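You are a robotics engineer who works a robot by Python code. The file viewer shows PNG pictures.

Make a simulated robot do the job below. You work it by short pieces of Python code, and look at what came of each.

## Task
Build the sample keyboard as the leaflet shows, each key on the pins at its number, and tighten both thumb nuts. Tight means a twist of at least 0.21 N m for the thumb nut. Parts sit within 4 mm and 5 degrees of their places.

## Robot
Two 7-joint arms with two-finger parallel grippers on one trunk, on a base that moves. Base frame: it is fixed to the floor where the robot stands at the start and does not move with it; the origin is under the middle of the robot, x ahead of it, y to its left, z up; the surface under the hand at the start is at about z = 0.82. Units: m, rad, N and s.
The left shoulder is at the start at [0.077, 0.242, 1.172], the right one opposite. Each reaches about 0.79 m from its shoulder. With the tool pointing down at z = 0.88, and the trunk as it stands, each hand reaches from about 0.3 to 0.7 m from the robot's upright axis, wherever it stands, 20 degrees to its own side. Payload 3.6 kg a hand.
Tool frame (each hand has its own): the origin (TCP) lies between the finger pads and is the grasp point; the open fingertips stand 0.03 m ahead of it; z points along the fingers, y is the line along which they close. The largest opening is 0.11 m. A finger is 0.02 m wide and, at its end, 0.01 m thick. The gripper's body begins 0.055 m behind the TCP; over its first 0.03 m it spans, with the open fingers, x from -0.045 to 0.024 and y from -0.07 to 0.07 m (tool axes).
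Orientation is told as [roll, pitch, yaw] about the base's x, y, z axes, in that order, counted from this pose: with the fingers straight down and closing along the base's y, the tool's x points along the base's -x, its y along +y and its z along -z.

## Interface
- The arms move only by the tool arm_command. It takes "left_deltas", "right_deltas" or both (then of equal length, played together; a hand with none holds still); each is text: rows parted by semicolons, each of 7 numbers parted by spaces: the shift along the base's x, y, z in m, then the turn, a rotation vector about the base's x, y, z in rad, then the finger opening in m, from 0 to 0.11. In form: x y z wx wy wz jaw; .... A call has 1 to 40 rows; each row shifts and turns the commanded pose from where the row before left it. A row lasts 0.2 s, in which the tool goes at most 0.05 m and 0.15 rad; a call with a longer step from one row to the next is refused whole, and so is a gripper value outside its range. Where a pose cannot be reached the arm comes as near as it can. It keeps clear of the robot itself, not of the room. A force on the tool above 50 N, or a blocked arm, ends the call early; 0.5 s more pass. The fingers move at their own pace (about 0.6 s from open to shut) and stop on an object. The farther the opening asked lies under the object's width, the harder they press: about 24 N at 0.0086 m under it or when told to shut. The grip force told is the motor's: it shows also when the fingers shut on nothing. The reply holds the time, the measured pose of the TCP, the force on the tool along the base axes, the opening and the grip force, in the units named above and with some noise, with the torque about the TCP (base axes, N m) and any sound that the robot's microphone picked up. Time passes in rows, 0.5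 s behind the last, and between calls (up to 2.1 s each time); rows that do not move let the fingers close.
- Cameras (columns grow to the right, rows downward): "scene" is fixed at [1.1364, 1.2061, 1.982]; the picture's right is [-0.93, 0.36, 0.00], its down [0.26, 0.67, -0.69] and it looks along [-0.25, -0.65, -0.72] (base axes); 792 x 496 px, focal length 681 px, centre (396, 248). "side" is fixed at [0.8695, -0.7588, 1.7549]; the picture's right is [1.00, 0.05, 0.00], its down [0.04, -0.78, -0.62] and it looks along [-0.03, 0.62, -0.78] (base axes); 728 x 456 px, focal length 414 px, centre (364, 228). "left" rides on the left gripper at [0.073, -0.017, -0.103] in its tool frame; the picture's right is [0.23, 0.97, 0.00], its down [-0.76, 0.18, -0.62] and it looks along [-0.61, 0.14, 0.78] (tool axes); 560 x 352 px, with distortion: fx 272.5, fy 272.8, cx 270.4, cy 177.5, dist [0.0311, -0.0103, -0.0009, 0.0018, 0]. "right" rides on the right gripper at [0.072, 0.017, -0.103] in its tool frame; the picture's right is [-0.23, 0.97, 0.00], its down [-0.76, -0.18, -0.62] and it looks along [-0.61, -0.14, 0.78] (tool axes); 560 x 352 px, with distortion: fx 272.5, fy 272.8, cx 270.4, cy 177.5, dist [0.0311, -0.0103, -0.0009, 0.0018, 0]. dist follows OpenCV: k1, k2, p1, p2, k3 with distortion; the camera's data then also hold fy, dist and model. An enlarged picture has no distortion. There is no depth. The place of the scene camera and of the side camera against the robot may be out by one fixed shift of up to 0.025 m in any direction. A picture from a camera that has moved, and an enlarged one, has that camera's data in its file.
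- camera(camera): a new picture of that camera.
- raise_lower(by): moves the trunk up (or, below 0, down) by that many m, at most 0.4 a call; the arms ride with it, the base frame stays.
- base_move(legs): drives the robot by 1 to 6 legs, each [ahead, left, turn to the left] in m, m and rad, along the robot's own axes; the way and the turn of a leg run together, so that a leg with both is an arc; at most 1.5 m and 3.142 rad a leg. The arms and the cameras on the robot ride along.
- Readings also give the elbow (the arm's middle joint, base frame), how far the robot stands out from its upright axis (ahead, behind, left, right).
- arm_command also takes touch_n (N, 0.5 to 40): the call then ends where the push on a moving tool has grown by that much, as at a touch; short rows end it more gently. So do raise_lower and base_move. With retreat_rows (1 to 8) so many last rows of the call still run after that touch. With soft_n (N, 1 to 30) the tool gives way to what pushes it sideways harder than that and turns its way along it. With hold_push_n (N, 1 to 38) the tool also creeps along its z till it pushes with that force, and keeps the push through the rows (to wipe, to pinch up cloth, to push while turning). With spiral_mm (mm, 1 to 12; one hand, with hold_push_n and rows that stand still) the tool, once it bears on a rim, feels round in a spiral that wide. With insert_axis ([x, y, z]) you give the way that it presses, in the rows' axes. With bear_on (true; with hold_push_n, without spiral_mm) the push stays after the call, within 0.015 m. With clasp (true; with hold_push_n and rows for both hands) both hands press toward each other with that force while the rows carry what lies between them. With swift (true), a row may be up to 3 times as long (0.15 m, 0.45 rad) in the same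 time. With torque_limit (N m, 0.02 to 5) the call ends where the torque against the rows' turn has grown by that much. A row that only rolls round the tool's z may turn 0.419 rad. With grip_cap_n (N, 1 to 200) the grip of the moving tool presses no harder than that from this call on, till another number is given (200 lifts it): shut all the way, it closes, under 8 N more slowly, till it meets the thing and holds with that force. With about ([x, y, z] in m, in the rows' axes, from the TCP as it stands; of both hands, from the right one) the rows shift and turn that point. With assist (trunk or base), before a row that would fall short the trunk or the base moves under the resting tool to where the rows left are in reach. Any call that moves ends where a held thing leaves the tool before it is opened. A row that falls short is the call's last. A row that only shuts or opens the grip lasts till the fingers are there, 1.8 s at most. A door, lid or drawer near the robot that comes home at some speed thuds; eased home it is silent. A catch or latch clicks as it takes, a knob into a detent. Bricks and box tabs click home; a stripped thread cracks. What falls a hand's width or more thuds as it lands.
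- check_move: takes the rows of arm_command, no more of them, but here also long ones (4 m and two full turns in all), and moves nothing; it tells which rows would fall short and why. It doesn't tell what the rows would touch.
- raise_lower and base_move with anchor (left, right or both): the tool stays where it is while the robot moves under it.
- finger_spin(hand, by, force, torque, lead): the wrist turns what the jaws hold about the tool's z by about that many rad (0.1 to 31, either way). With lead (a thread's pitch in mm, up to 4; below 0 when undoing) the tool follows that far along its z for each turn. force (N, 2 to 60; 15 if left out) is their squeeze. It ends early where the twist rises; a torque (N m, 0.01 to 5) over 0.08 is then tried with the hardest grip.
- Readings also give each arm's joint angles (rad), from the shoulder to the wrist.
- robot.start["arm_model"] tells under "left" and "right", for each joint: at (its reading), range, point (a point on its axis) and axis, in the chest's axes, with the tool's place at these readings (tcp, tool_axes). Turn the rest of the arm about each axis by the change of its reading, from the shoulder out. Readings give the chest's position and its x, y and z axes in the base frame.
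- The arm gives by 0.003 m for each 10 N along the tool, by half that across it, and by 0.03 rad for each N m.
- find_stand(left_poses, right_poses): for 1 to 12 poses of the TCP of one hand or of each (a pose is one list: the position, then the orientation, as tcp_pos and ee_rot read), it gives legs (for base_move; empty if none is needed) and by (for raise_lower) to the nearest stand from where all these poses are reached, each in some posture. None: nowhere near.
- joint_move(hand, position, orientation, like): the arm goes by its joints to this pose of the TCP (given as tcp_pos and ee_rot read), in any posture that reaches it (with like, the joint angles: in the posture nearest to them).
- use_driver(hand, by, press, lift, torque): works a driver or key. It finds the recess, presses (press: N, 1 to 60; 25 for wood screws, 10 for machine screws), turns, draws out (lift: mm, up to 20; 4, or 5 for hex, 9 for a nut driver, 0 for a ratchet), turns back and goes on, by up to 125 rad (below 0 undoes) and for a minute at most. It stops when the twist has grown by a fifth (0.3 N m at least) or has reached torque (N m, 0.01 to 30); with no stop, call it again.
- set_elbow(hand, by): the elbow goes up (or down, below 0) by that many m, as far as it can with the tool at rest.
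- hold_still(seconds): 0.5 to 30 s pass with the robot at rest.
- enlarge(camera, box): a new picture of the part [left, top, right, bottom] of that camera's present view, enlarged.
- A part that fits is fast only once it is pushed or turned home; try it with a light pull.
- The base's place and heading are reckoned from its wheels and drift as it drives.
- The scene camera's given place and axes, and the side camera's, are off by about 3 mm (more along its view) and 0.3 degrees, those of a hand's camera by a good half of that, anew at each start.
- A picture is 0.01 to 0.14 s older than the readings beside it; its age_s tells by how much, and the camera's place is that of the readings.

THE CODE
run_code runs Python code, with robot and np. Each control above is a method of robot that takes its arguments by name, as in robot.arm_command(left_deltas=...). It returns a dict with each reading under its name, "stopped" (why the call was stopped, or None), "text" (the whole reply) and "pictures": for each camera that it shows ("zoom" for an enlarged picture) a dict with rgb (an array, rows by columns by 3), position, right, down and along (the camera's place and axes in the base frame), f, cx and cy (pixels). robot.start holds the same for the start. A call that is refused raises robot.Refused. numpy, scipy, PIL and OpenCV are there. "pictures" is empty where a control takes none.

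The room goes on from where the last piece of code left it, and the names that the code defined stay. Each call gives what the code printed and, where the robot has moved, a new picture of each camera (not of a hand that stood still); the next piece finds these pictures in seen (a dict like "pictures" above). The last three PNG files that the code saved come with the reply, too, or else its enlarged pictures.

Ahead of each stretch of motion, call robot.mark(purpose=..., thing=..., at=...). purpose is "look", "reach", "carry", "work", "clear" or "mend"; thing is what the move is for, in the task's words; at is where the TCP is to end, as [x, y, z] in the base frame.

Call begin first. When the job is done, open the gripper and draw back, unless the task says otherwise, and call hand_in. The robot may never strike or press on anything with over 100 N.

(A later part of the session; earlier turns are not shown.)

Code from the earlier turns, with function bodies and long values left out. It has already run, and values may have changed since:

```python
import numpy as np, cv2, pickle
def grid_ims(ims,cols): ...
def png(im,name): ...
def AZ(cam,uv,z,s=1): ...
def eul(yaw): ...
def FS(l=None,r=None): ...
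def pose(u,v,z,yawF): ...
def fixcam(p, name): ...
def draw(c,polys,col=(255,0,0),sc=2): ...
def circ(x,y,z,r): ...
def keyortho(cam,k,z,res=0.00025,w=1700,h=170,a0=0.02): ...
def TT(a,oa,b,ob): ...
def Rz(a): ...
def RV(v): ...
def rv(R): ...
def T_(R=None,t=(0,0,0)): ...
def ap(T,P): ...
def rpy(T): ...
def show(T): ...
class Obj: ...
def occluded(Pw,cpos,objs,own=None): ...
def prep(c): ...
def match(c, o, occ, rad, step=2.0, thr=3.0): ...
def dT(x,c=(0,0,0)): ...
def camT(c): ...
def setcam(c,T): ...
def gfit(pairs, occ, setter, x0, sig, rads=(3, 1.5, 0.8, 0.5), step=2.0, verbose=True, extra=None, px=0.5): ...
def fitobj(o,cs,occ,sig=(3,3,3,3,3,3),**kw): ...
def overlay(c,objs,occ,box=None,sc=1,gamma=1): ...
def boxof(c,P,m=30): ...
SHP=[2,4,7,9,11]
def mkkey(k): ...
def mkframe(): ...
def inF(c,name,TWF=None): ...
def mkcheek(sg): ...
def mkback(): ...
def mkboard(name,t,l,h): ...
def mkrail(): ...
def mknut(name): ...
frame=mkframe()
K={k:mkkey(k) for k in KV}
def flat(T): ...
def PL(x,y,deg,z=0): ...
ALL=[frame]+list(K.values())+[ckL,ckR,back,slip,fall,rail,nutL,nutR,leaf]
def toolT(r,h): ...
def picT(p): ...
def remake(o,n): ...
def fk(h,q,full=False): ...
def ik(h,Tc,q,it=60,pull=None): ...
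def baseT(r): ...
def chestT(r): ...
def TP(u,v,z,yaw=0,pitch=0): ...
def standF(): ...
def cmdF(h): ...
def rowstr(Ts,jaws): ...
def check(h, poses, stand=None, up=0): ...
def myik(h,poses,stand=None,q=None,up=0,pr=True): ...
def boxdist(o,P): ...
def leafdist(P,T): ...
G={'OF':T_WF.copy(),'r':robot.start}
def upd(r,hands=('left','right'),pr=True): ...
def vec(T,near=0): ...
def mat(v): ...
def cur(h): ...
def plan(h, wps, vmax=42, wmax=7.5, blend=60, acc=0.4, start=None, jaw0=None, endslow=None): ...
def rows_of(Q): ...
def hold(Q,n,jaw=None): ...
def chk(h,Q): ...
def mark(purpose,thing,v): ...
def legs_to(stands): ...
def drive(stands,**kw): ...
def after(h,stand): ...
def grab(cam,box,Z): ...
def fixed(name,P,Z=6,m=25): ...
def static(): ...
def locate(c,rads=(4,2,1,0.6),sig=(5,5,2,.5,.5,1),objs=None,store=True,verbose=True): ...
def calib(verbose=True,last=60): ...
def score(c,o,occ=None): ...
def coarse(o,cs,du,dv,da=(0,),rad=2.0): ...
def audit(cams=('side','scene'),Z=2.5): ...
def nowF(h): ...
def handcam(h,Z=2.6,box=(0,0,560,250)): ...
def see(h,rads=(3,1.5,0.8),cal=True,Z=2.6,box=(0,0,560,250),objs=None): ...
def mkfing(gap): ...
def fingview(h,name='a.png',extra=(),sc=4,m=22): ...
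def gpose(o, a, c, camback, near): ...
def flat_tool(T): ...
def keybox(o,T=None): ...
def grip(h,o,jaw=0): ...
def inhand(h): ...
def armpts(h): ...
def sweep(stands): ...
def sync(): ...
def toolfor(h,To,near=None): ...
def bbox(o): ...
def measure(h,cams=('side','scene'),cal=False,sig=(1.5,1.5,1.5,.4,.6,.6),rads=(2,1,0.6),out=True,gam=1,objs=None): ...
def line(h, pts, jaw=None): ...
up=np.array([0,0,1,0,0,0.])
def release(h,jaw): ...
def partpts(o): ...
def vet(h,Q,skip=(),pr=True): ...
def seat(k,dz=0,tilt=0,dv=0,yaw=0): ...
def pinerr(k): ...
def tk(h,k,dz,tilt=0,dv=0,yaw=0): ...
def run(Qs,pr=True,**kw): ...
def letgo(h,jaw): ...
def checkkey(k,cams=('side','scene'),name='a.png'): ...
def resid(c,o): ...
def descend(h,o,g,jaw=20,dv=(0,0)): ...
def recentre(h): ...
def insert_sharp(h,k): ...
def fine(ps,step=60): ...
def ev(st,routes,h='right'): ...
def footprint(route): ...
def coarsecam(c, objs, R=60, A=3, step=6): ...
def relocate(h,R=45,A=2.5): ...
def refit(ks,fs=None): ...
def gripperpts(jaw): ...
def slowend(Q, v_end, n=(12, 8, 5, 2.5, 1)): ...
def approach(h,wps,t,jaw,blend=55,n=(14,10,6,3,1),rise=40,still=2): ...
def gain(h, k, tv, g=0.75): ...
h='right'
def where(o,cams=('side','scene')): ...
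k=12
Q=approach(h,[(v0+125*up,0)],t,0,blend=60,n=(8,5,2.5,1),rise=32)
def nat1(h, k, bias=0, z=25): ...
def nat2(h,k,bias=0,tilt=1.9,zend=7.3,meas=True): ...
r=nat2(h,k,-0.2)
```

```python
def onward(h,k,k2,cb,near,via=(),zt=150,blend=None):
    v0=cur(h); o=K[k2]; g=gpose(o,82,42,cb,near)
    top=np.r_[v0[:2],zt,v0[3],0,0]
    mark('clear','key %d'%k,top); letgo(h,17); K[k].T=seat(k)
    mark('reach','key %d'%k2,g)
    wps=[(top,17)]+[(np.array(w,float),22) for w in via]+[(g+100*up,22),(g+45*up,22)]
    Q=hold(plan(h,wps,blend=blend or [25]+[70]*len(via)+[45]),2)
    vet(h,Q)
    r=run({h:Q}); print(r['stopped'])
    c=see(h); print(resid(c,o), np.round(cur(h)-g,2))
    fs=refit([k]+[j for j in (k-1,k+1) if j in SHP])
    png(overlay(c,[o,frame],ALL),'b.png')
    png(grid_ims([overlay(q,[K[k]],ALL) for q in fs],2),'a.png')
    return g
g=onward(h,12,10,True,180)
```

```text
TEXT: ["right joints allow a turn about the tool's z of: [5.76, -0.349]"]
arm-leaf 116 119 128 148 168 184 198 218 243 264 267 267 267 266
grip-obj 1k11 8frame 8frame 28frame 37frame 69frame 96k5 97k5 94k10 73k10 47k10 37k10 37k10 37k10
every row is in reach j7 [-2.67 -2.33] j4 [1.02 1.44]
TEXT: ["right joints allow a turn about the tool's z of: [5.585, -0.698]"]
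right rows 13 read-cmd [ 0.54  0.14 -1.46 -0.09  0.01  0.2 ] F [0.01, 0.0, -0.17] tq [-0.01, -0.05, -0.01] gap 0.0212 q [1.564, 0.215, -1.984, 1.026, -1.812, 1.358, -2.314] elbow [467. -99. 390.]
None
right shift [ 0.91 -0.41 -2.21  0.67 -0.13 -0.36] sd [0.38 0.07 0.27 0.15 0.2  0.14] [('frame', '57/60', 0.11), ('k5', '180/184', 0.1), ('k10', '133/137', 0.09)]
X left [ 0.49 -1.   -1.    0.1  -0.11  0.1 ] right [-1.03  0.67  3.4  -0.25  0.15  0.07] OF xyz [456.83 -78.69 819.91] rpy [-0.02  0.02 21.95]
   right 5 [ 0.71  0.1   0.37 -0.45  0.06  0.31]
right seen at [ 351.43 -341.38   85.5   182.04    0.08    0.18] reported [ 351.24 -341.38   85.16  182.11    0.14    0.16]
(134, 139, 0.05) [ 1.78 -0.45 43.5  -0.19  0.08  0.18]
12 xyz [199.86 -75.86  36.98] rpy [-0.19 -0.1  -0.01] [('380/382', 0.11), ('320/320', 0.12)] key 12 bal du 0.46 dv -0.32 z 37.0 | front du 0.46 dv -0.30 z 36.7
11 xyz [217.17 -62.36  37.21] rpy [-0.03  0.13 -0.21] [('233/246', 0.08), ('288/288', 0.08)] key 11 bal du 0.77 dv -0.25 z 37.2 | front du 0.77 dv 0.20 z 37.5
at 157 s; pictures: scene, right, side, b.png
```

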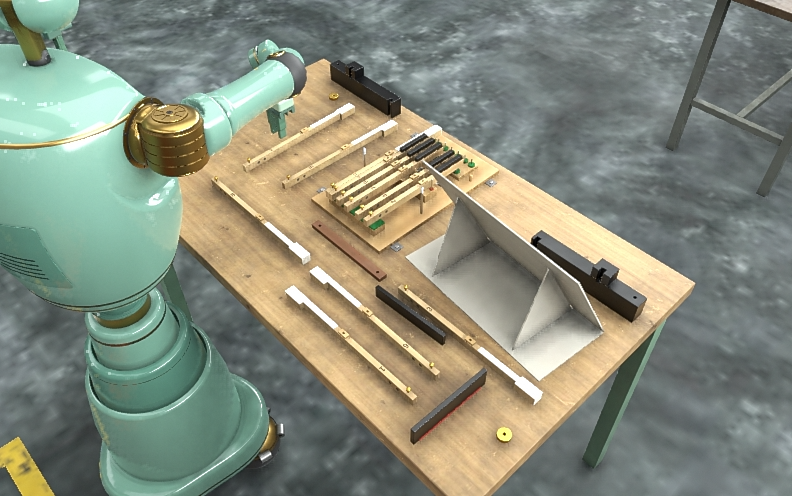

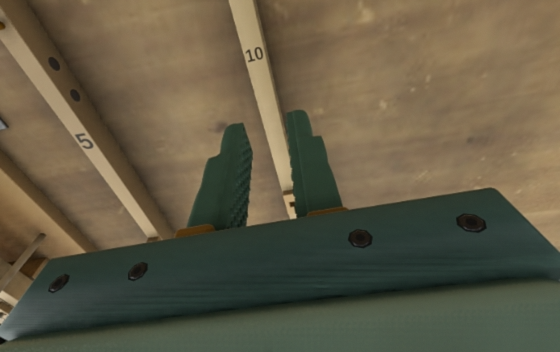

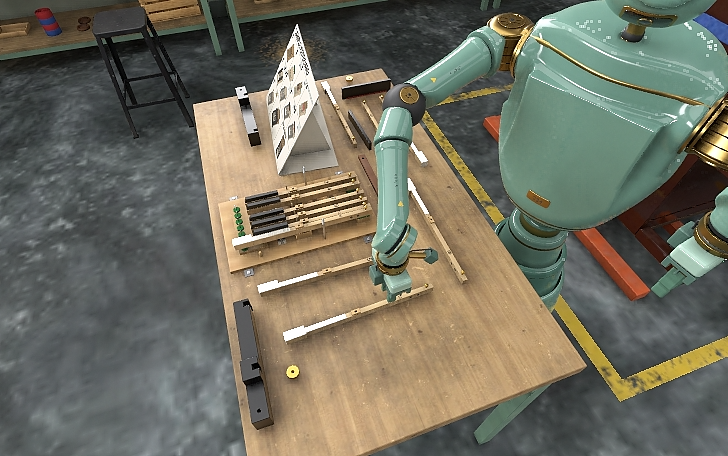

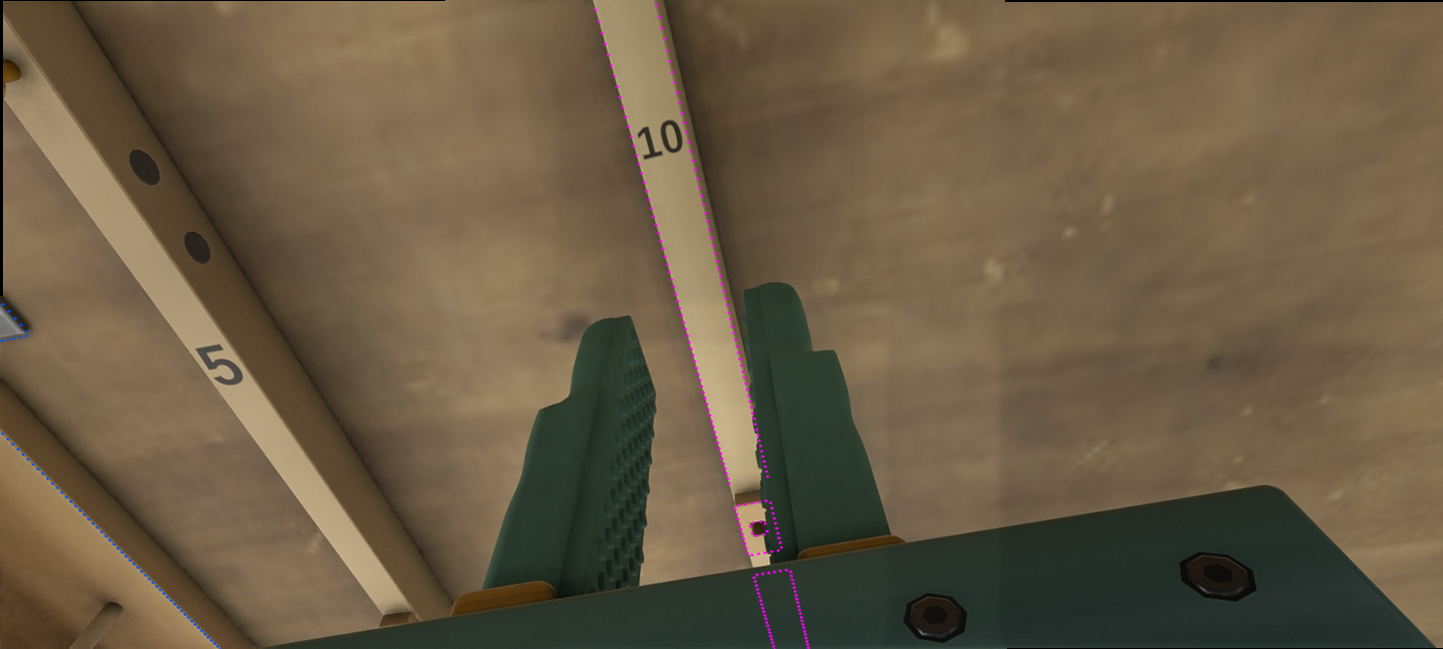

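```python
def fetch(h,k,g,near,via=(),lift=120,blend=None,go=True):
    o=K[k]; c=descend(h,o,g,22)
    r=grip(h,o); assert abs(r[h+'_finger_gap']*1000-11.4)<0.8; recentre(h); print(inhand(h))
    v0=cur(h); t=toolfor(h,seat(k,38),near)
    Q=approach(h,[(v0+lift*up,0)]+[(np.array(w,float),0) for w in via],t,0,blend=blend or 60,n=(8,5,2.5,1),rise=30)
    vet(h,Q)
    if go: return carry(h,k,Q)
    return Q
def carry(h,k,Q):
    mark('carry','key %d'%k,tk(h,k,6) if abs(Q[-1,3]-cur(h)[3])<30 else Q[-1,:6]-32*up)
    r=run({h:Q}); print(r['stopped'])
    c,fs=measure(h); pinerr(k); return r
k=10; r=fetch(h,k,g,180)
```

```text
right shift [ 0.1  -0.02  0.11 -0.08  0.01 -0.07] sd [0.26 0.06 0.19 0.09 0.1  0.07] [('frame', '55/59', 0.1), ('k5', '180/183', 0.12), ('k10', '135/140', 0.05)]
right seen at [ 351.53 -341.35   85.61  182.      0.04    0.19] reported [ 351.24 -341.38   85.16  182.11    0.14    0.16]
k10 match 135 140 0.06
TEXT: ["right joints allow a turn about the tool's z of: [5.585, -0.524]"]
right rows 6 read-cmd [ 0.74  0.49  2.03 -0.29  0.07  0.11] F [-0.4, 0.3, -0.1] tq [0.0, 0.02, 0.03] gap 0.0212 q [1.468, 0.168, -1.986, 0.901, -1.81, 1.297, -2.351] elbow [ 474. -109.  359.]
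right shift [-0.93  0.53  0.87  0.    0.    0.01] sd [2.97 0.15 0.25 0.12 0.11 0.09] [('k5', '96/97', 0.16), ('k10', '115/127', 0.11)]
right seen at [ 348.72 -340.41   42.87  181.95    0.07    0.12] reported [ 350.12 -340.4    43.58  182.05    0.17    0.09]
match 116 126 0.11 err [-0.93  0.52  0.87 -0.28  0.07  0.12]
TEXT: ["right joints allow a turn about the tool's z of: [5.585, -0.524]"]
gap 0.0118 23.6 F [-0.3, 1.1, 0.4]
tool in part: xyz [81.1  -0.   42.87] rpy [0.   0.11 0.  ]
arm-leaf 274 272 270 270 260 238 216 199 186 167 149 131 121 118 115 114 113 113 113
grip-obj 94k5 102k5 110k5 125k5 134k5 123k5 114k5 101frame 67frame 46frame 42frame 41frame 35frame 34frame 34k9 32k9 31k9 31k9 31k9
part-leaf 530 529 528 524 502 464 424 385 345 306 267 232 230 231 231 231 231 231 231
part-obj 57nutR 57nutR 58ckR 61ckR 76ckR 79ckR 75ckR 75ckR 61frame 30frame 27frame 37k11 20k9 12k9 7k9 4k9 3k9 3k9 3k9
part-chest 285 284 282 278 274 273 275 281 289 299 311 326 328 329 329 329 329 329 329
every row is in reach j7 [-2.37 -2.67] j4 [0.88 1.48]
TEXT: ["right joints allow a turn about the tool's z of: [5.76, -0.349]"]
right rows 18 read-cmd [-0.87  1.97  0.44  0.26 -0.38  0.15] F [-0.1, -0.19, -0.72] tq [-0.01, -0.04, -0.01] gap 0.0118 q [1.73, 0.967, -2.091, 1.407, -1.817, 1.311, -2.667] elbow [474. 129. 437.]
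None
right shift [-0.44  1.31  0.75  0.29 -0.07  0.04] sd [0.09 0.03 0.05 0.03 0.07 0.04] [('frame', '213/218', 0.04), ('k2', '181/183', 0.05), ('k4', '164/173', 0.06), ('k5', '163/176', 0.11), ('k7', '94/95', 0.05), ('k9', '63/64', 0.02), ('k11', '69/75', 0.12), ('k12', '117/120', 0.2), ('ckR', '11/11', 0.39)]
right seen at [279.99 -47.62 118.53 180.28  -0.22   0.23] reported [280.05 -46.85 119.32 180.36  -0.28   0.24]
[('side', 'k10', '355/367', 0.08), ('scene', 'k10', '353/353', 0.14), ('right', 'k10', '63/78', 0.15)] sd [0.09 0.05 0.07 0.36 0.05 0.04]
k10 by hand xyz [198.82 -48.18  75.82] rpy [-0.21  0.11  0.28] | fitted xyz [198.24 -48.46  75.67] rpy [-0.4   0.27  0.47]
tool in part: xyz [81.55 -0.13 43.25] rpy [ 0.19 -0.05 -0.19]
key 10 bal du -1.16 dv 0.22 z 75.7 | front du -1.17 dv -1.01 z 76.4
at 163 s; pictures: scene, right, side, b.png, a.png
```

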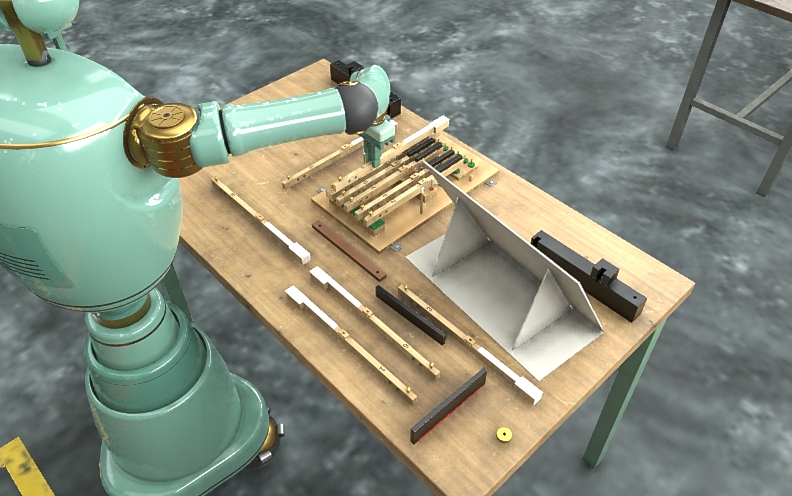

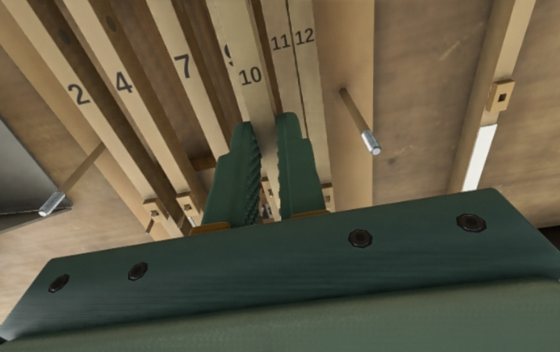

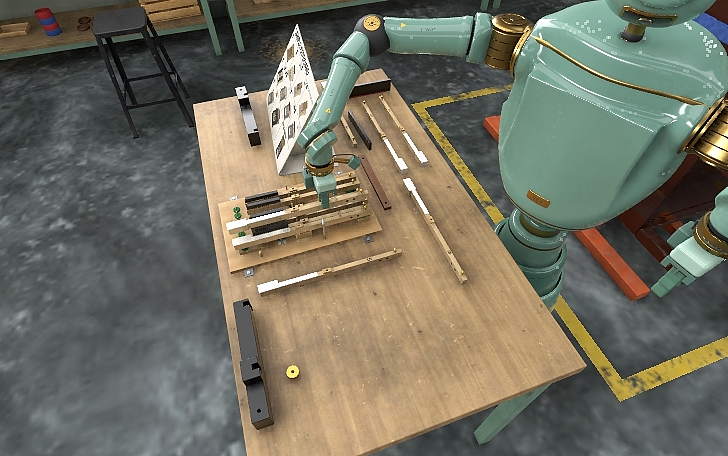

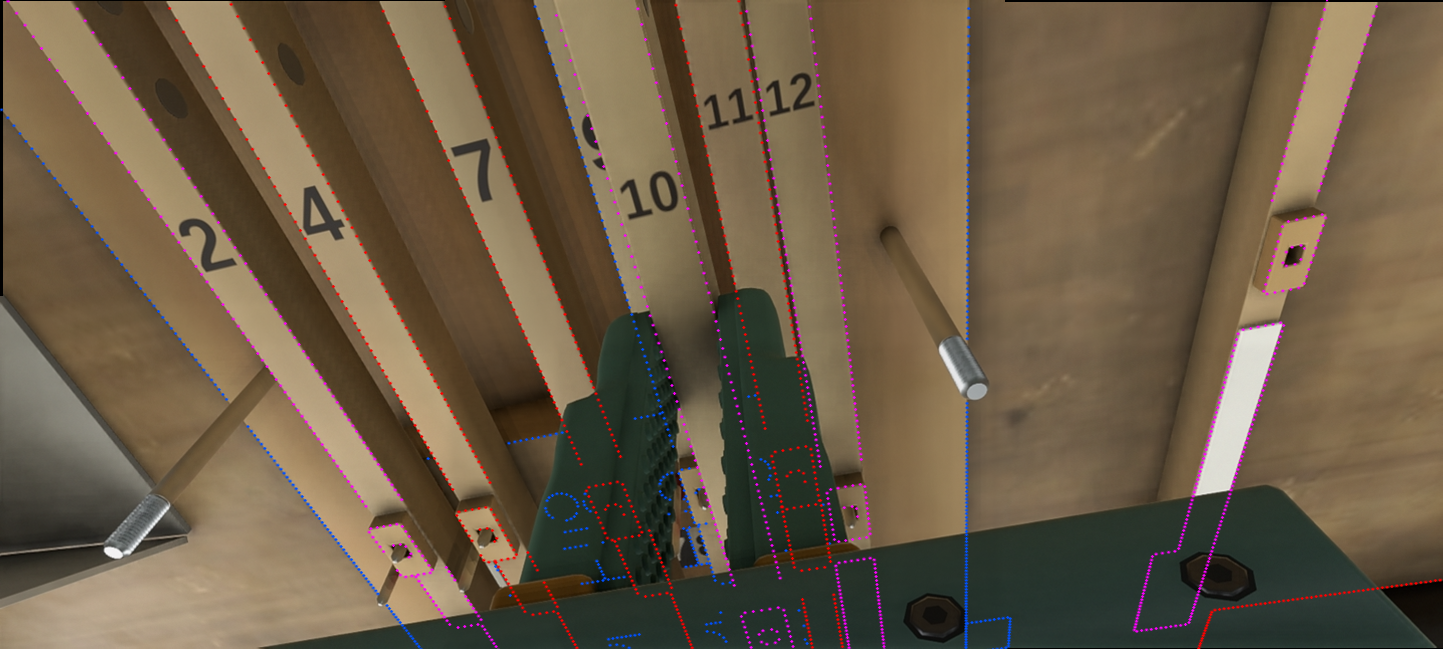

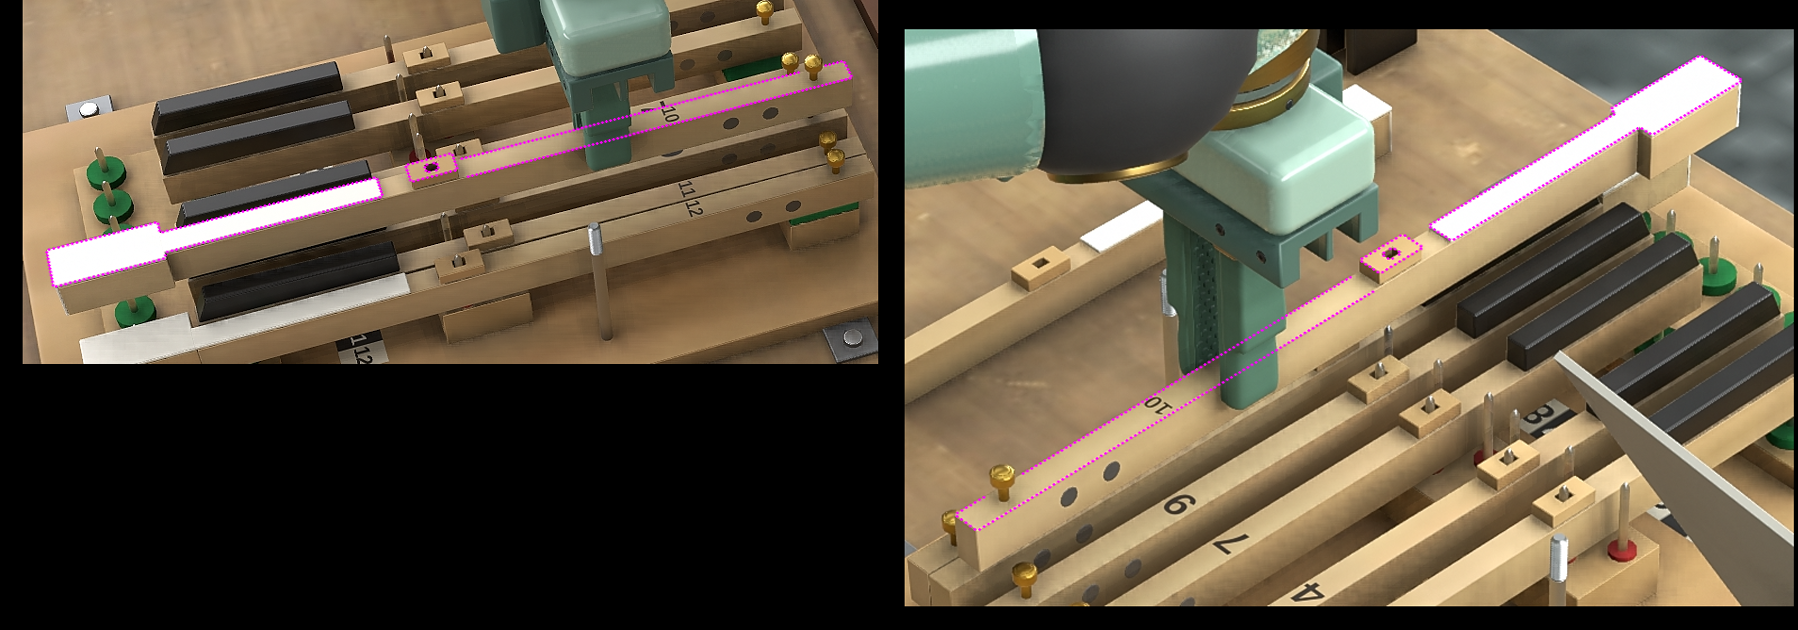

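```python
r=nat1(h,k,0.3)
```

```text
TEXT: ["right joints allow a turn about the tool's z of: [5.76, -0.349]"]
right rows 9 read-cmd [ 0.99 -2.   -0.21 -0.24  0.57 -0.12] F [-0.29, 1.22, -0.33] tq [0.09, 0.0, -0.14] gap 0.0118 q [1.698, 0.935, -2.091, 1.372, -1.81, 1.306, -2.656] elbow [471. 122. 425.]
stopped None
right shift [-0.1  -1.32  0.12 -0.1   0.12  0.08] sd [0.09 0.03 0.04 0.03 0.07 0.04] [('frame', '205/222', 0.05), ('k2', '166/168', 0.07), ('k4', '157/168', 0.04), ('k5', '146/162', 0.07), ('k7', '93/93', 0.06), ('k9', '51/52', 0.03), ('k11', '65/69', 0.17), ('k12', '106/109', 0.19), ('ckR', '4/4', 0.21)]
right seen at [280.48 -50.2  106.11 179.51   0.7   -0.7 ] reported [281.55 -50.22 106.58 179.54   0.69  -0.75]
[('side', 'k10', '367/367', 0.06), ('scene', 'k10', '305/353', 0.14), ('right', 'k10', '75/77', 0.14)] sd [0.09 0.05 0.06 0.36 0.05 0.04]
k10 by hand xyz [199.43 -49.25  61.95] rpy [ 0.51 -0.65 -0.31] | fitted xyz [199.54 -49.07  61.95] rpy [ 0.37 -0.59 -0.46]
tool in part: xyz [81.4  -0.2  43.33] rpy [ 0.33 -0.1  -0.03]
key 10 bal du 0.14 dv -0.39 z 61.9 | front du 0.17 dv 0.82 z 60.4
at 165 s; pictures: scene, right, side, b.png, a.png
```

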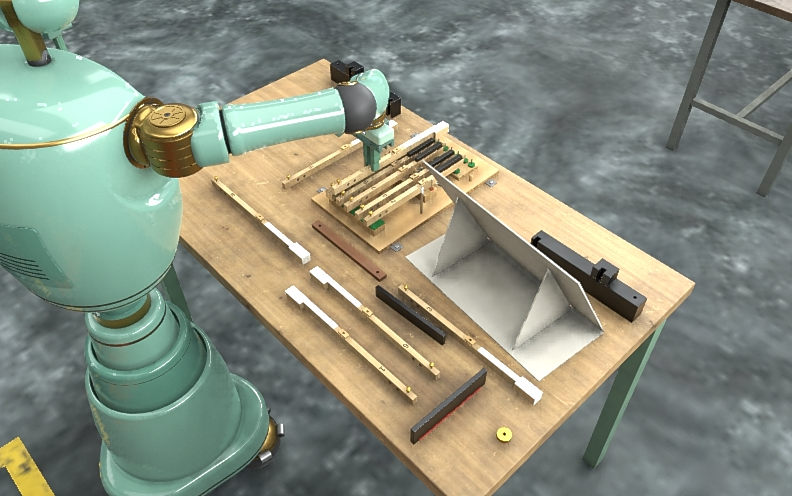

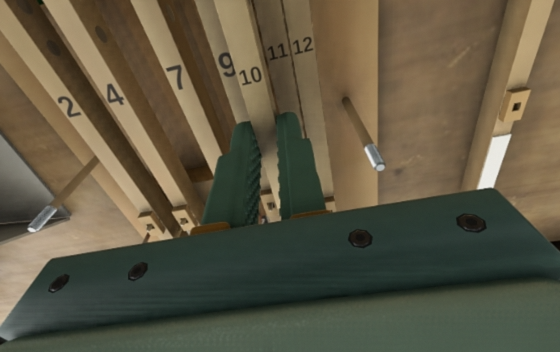

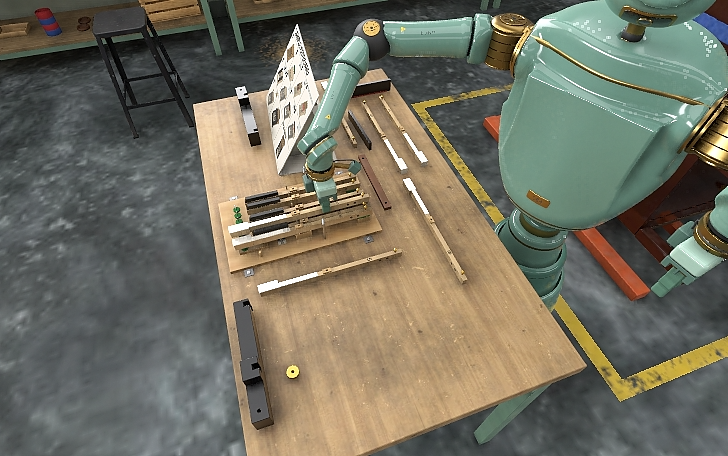

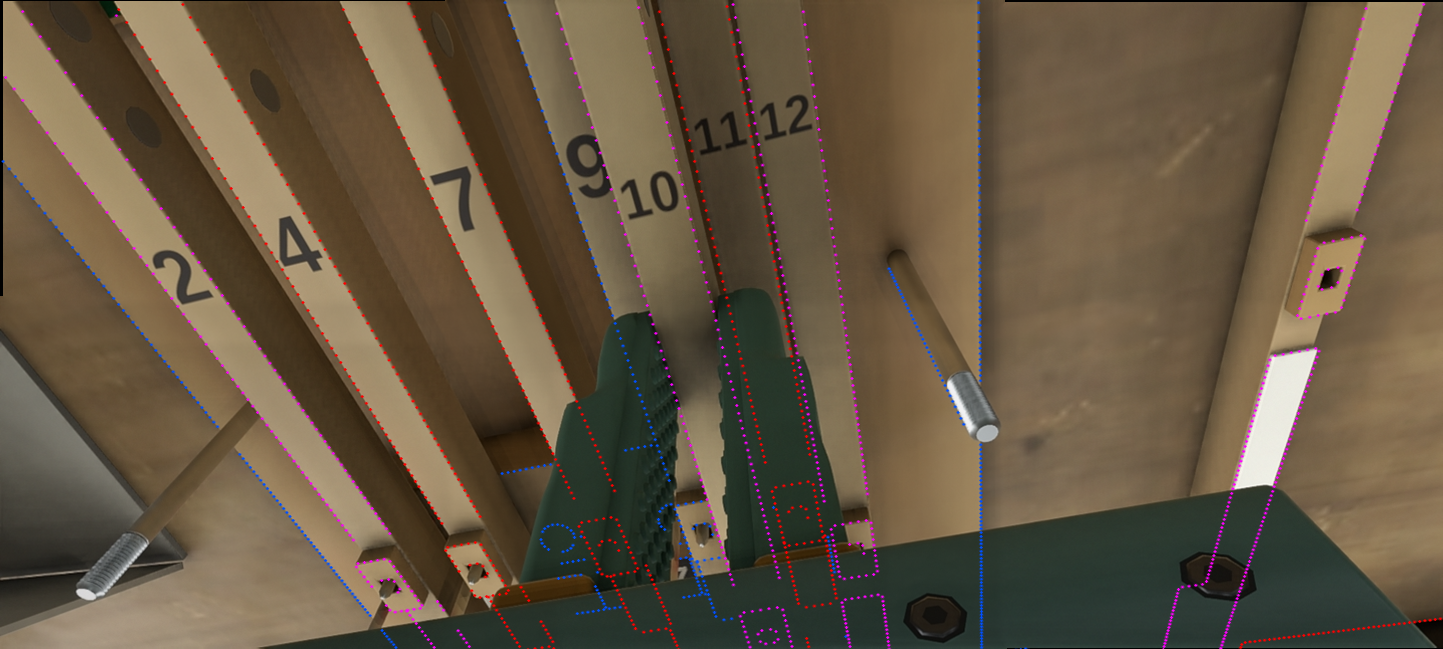

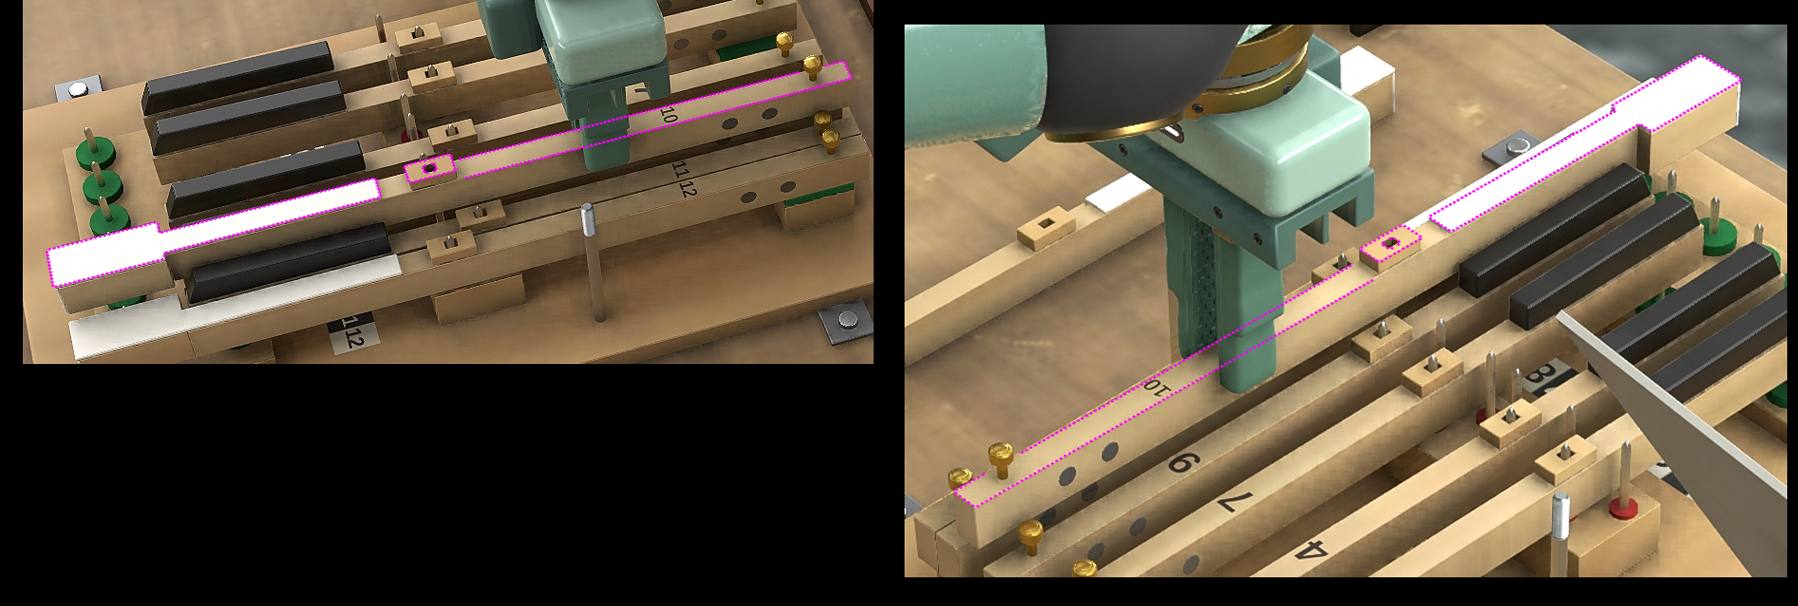

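```python
def elastic(h,r,tq0=0.0):
    R=G['OF'][:3,:3].T; F=R@np.array(r.get(h+'_mean force',r[h+'_wrist_force'])); M=R@np.array(r[h+'_torque'])
    if abs(F[1])<0.6: return np.zeros(6)
    return np.r_[0,0.15*F[1],0,np.degrees(0.03*M[2]),0,0]
def nat2(h,k,bias=0,tilt=1.9,zend=None,el=np.zeros(6),meas=True,dv=0):
    y=-np.degrees(bias/151)
    def f(dz,tl,yy=y):
        T=seat(k,dz,tl,dv,yy); T[0,3]+=0.2*tl; return toolfor(h,T)+el
    if zend is None: zend=6.5+(30+58.3-f(6.5,tilt)[2])
    print('zend',zend)
    Q=hold(line(h,[(f(22,tilt*0.7),2),(f(14,tilt),4),(f(zend,tilt,y*0.6),4)]),2)
    mark('work','key %d'%k,f(zend,tilt)); r=run({h:Q},touch_n=4.5); print('stopped',r['stopped'],r['text'][-200:] if r['stopped'] else '')
    if meas: c,fs=measure(h); pinerr(k)
    return r
el=elastic(h,r); print(el)
refit([9,11,12])
r=nat2(h,k,0.3,el=el)
```

```text
[ 0.      0.186   0.     -0.2406  0.      0.    ]
9 xyz [217.   -35.89  37.17] rpy [-0.4   0.04 -0.21] [('288/288', 0.17)] key 9 bal du 0.60 dv -0.64 z 37.2 | front du 0.60 dv -0.18 z 37.3
11 xyz [217.12 -62.41  37.22] rpy [-0.01  0.13 -0.25] [('234/237', 0.11), ('11/11', 0.05)] key 11 bal du 0.72 dv -0.30 z 37.2 | front du 0.72 dv 0.23 z 37.5
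12 xyz [199.88 -76.01  36.99] rpy [-0.07 -0.13 -0.07] [('379/382', 0.13), ('134/135', 0.17)] key 12 bal du 0.48 dv -0.47 z 37.0 | front du 0.49 dv -0.29 z 36.6
zend 5.399681454250512
TEXT: ["right joints allow a turn about the tool's z of: [5.76, -0.175]"]
right rows 12 read-cmd [-0.67  1.11  0.11  0.29 -0.47  0.2 ] F [0.63, 0.13, -0.54] tq [-0.02, -0.04, 0.04] gap 0.0118 q [1.644, 0.92, -2.075, 1.312, -1.766, 1.276, -2.704] elbow [470. 115. 413.]
stopped None 
right shift [-0.41  0.4   0.44 -0.03 -0.    0.03] sd [0.11 0.03 0.05 0.03 0.08 0.05] [('frame', '143/155', 0.04), ('k2', '131/132', 0.05), ('k4', '143/143', 0.06), ('k5', '122/128', 0.1), ('k7', '93/99', 0.11), ('k9', '48/49', 0.21), ('k11', '56/69', 0.26), ('k12', '94/95', 0.27)]
right seen at [279.29 -48.37  88.74 179.97  -0.15  -1.8 ] reported [280.1  -47.7   88.88 179.99  -0.15  -1.86]
[('side', 'k10', '322/322', 0.06), ('scene', 'k10', '282/296', 0.07), ('right', 'k10', '76/81', 0.14)] sd [0.1  0.05 0.06 0.36 0.05 0.05]
k10 by hand xyz [199.22 -48.55  43.02] rpy [-0.48 -1.7   0.01] | fitted xyz [199.14 -48.61  42.94] rpy [-0.58 -1.73  0.01]
tool in part: xyz [81.5  -0.21 43.36] rpy [ 0.42 -0.07 -0.04]
key 10 bal du -0.26 dv 0.06 z 42.9 | front du -0.19 dv 0.03 z 38.4
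at 167 s; pictures: scene, right, side, b.png, a.png
```

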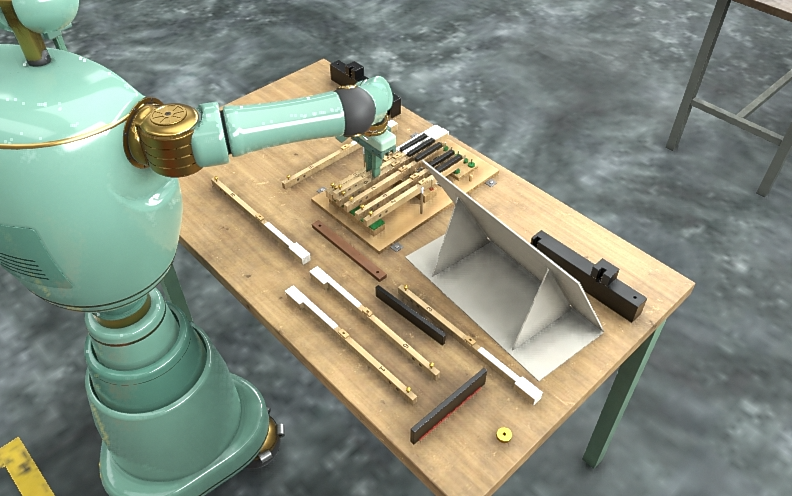

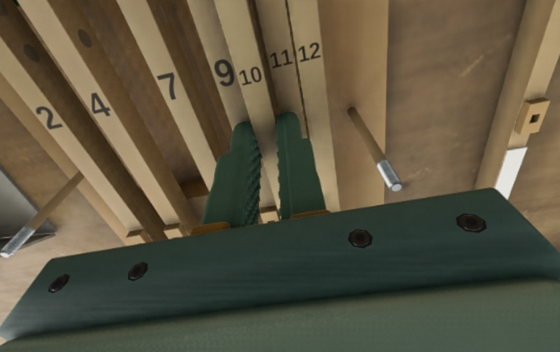

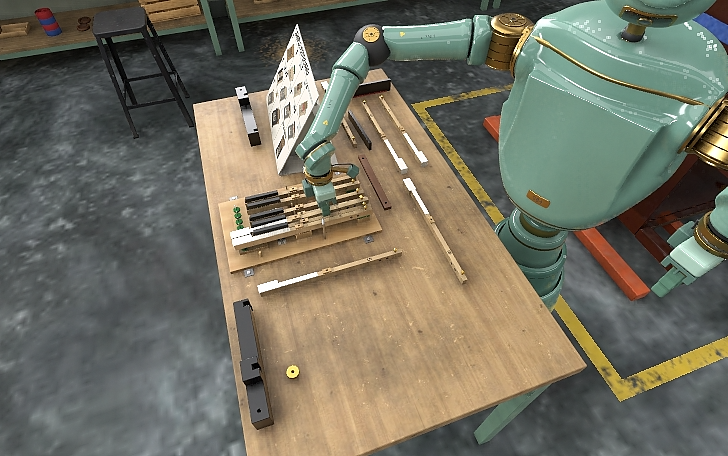

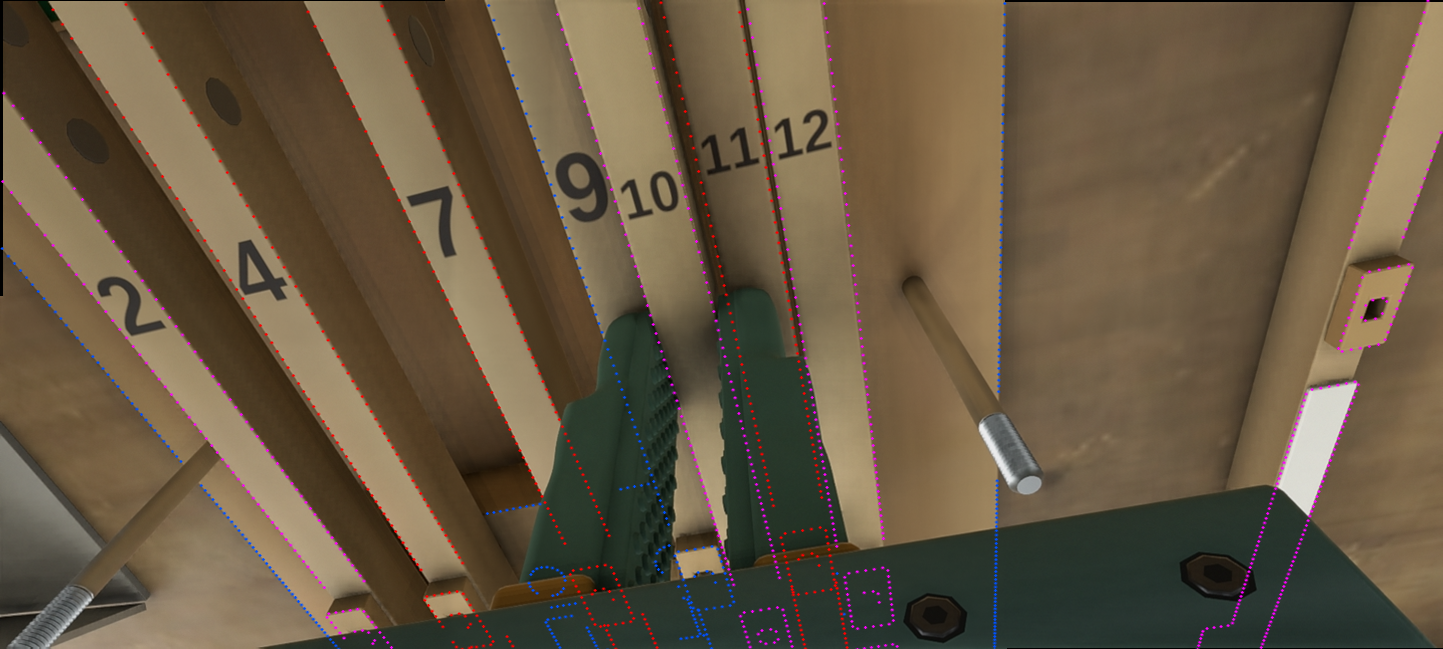

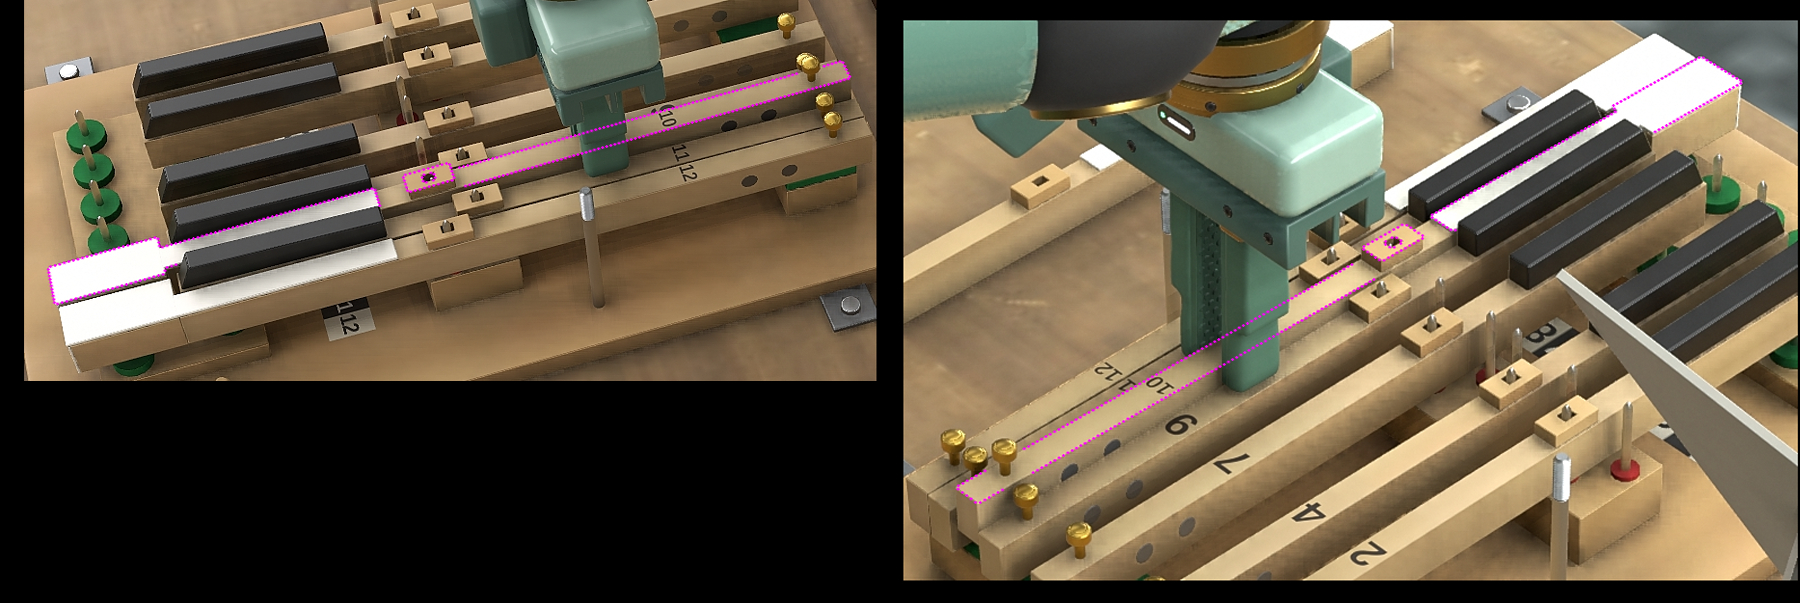

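```python
g=onward(h,10,8,True,90,zt=145)
```

```text
TEXT: ["right joints allow a turn about the tool's z of: [5.76, -0.175]"]
arm-leaf 104 107 117 129 133 137 142 148 153 158 159 157 156 156 160 160 156 155 155 155
grip-obj 1k9 11k9 32frame 36frame 45frame 50k12 42k12 43k12 52k12 72k12 84k5 85k5 91k5 93k8 92k8 71k8 47k8 37k8 37k8 37k8
every row is in reach j7 [-2.71  0.03] j4 [1.3  2.21]
TEXT: ["right joints allow a turn about the tool's z of: [3.316, -3.491]"]
right rows 19 read-cmd [-1.2  -0.14 -0.81 -0.15 -0.05 -0.14] F [0.0, 0.11, -0.18] tq [-0.01, 0.02, 0.03] gap 0.0217 q [1.471, 0.628, -1.918, 2.157, -2.417, 1.529, 0.042] elbow [453.  28. 367.]
None
right shift [ 0.61  0.36 -1.52  0.29  0.21  0.11] sd [0.07 0.22 0.28 0.2  0.18 0.11] [('frame', '71/73', 0.1), ('k5', '45/45', 0.08), ('k8', '126/127', 0.05), ('back', '4/4', 0.56)]
X left [ 0.49 -1.   -1.    0.1  -0.11  0.1 ] right [-1.02  0.67  3.4  -0.25  0.15  0.07] OF xyz [456.87 -78.65 819.94] rpy [-0.03  0.01 21.95]
   right 5 [ 0.03  0.01  1.02 -0.26 -0.28 -0.07]
right seen at [ 557.79 -226.62   85.78   89.86   -0.01   -0.16] reported [ 557.86 -226.56   86.5    89.86   -0.03   -0.19]
(126, 127, 0.06) [ 0.53  0.3  43.78 -0.12 -0.01 -0.16]
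10 xyz [199.74 -48.4   36.92] rpy [-0.14 -0.06 -0.01] [('268/268', 0.08), ('238/238', 0.09)] key 10 bal du 0.34 dv 0.28 z 36.9 | front du 0.34 dv 0.31 z 36.7
9 xyz [216.93 -35.82  37.13] rpy [-0.31  0.06  0.05] [('140/153', 0.02), ('286/286', 0.11)] key 9 bal du 0.53 dv -0.57 z 37.1 | front du 0.53 dv -0.66 z 37.3
11 xyz [217.15 -61.93  37.27] rpy [-0.05  0.12  0.16] [('271/271', 0.08), ('266/266', 0.09)] key 11 bal du 0.75 dv 0.18 z 37.3 | front du 0.75 dv -0.17 z 37.5
at 173 s; pictures: scene, right, side, b.png
```

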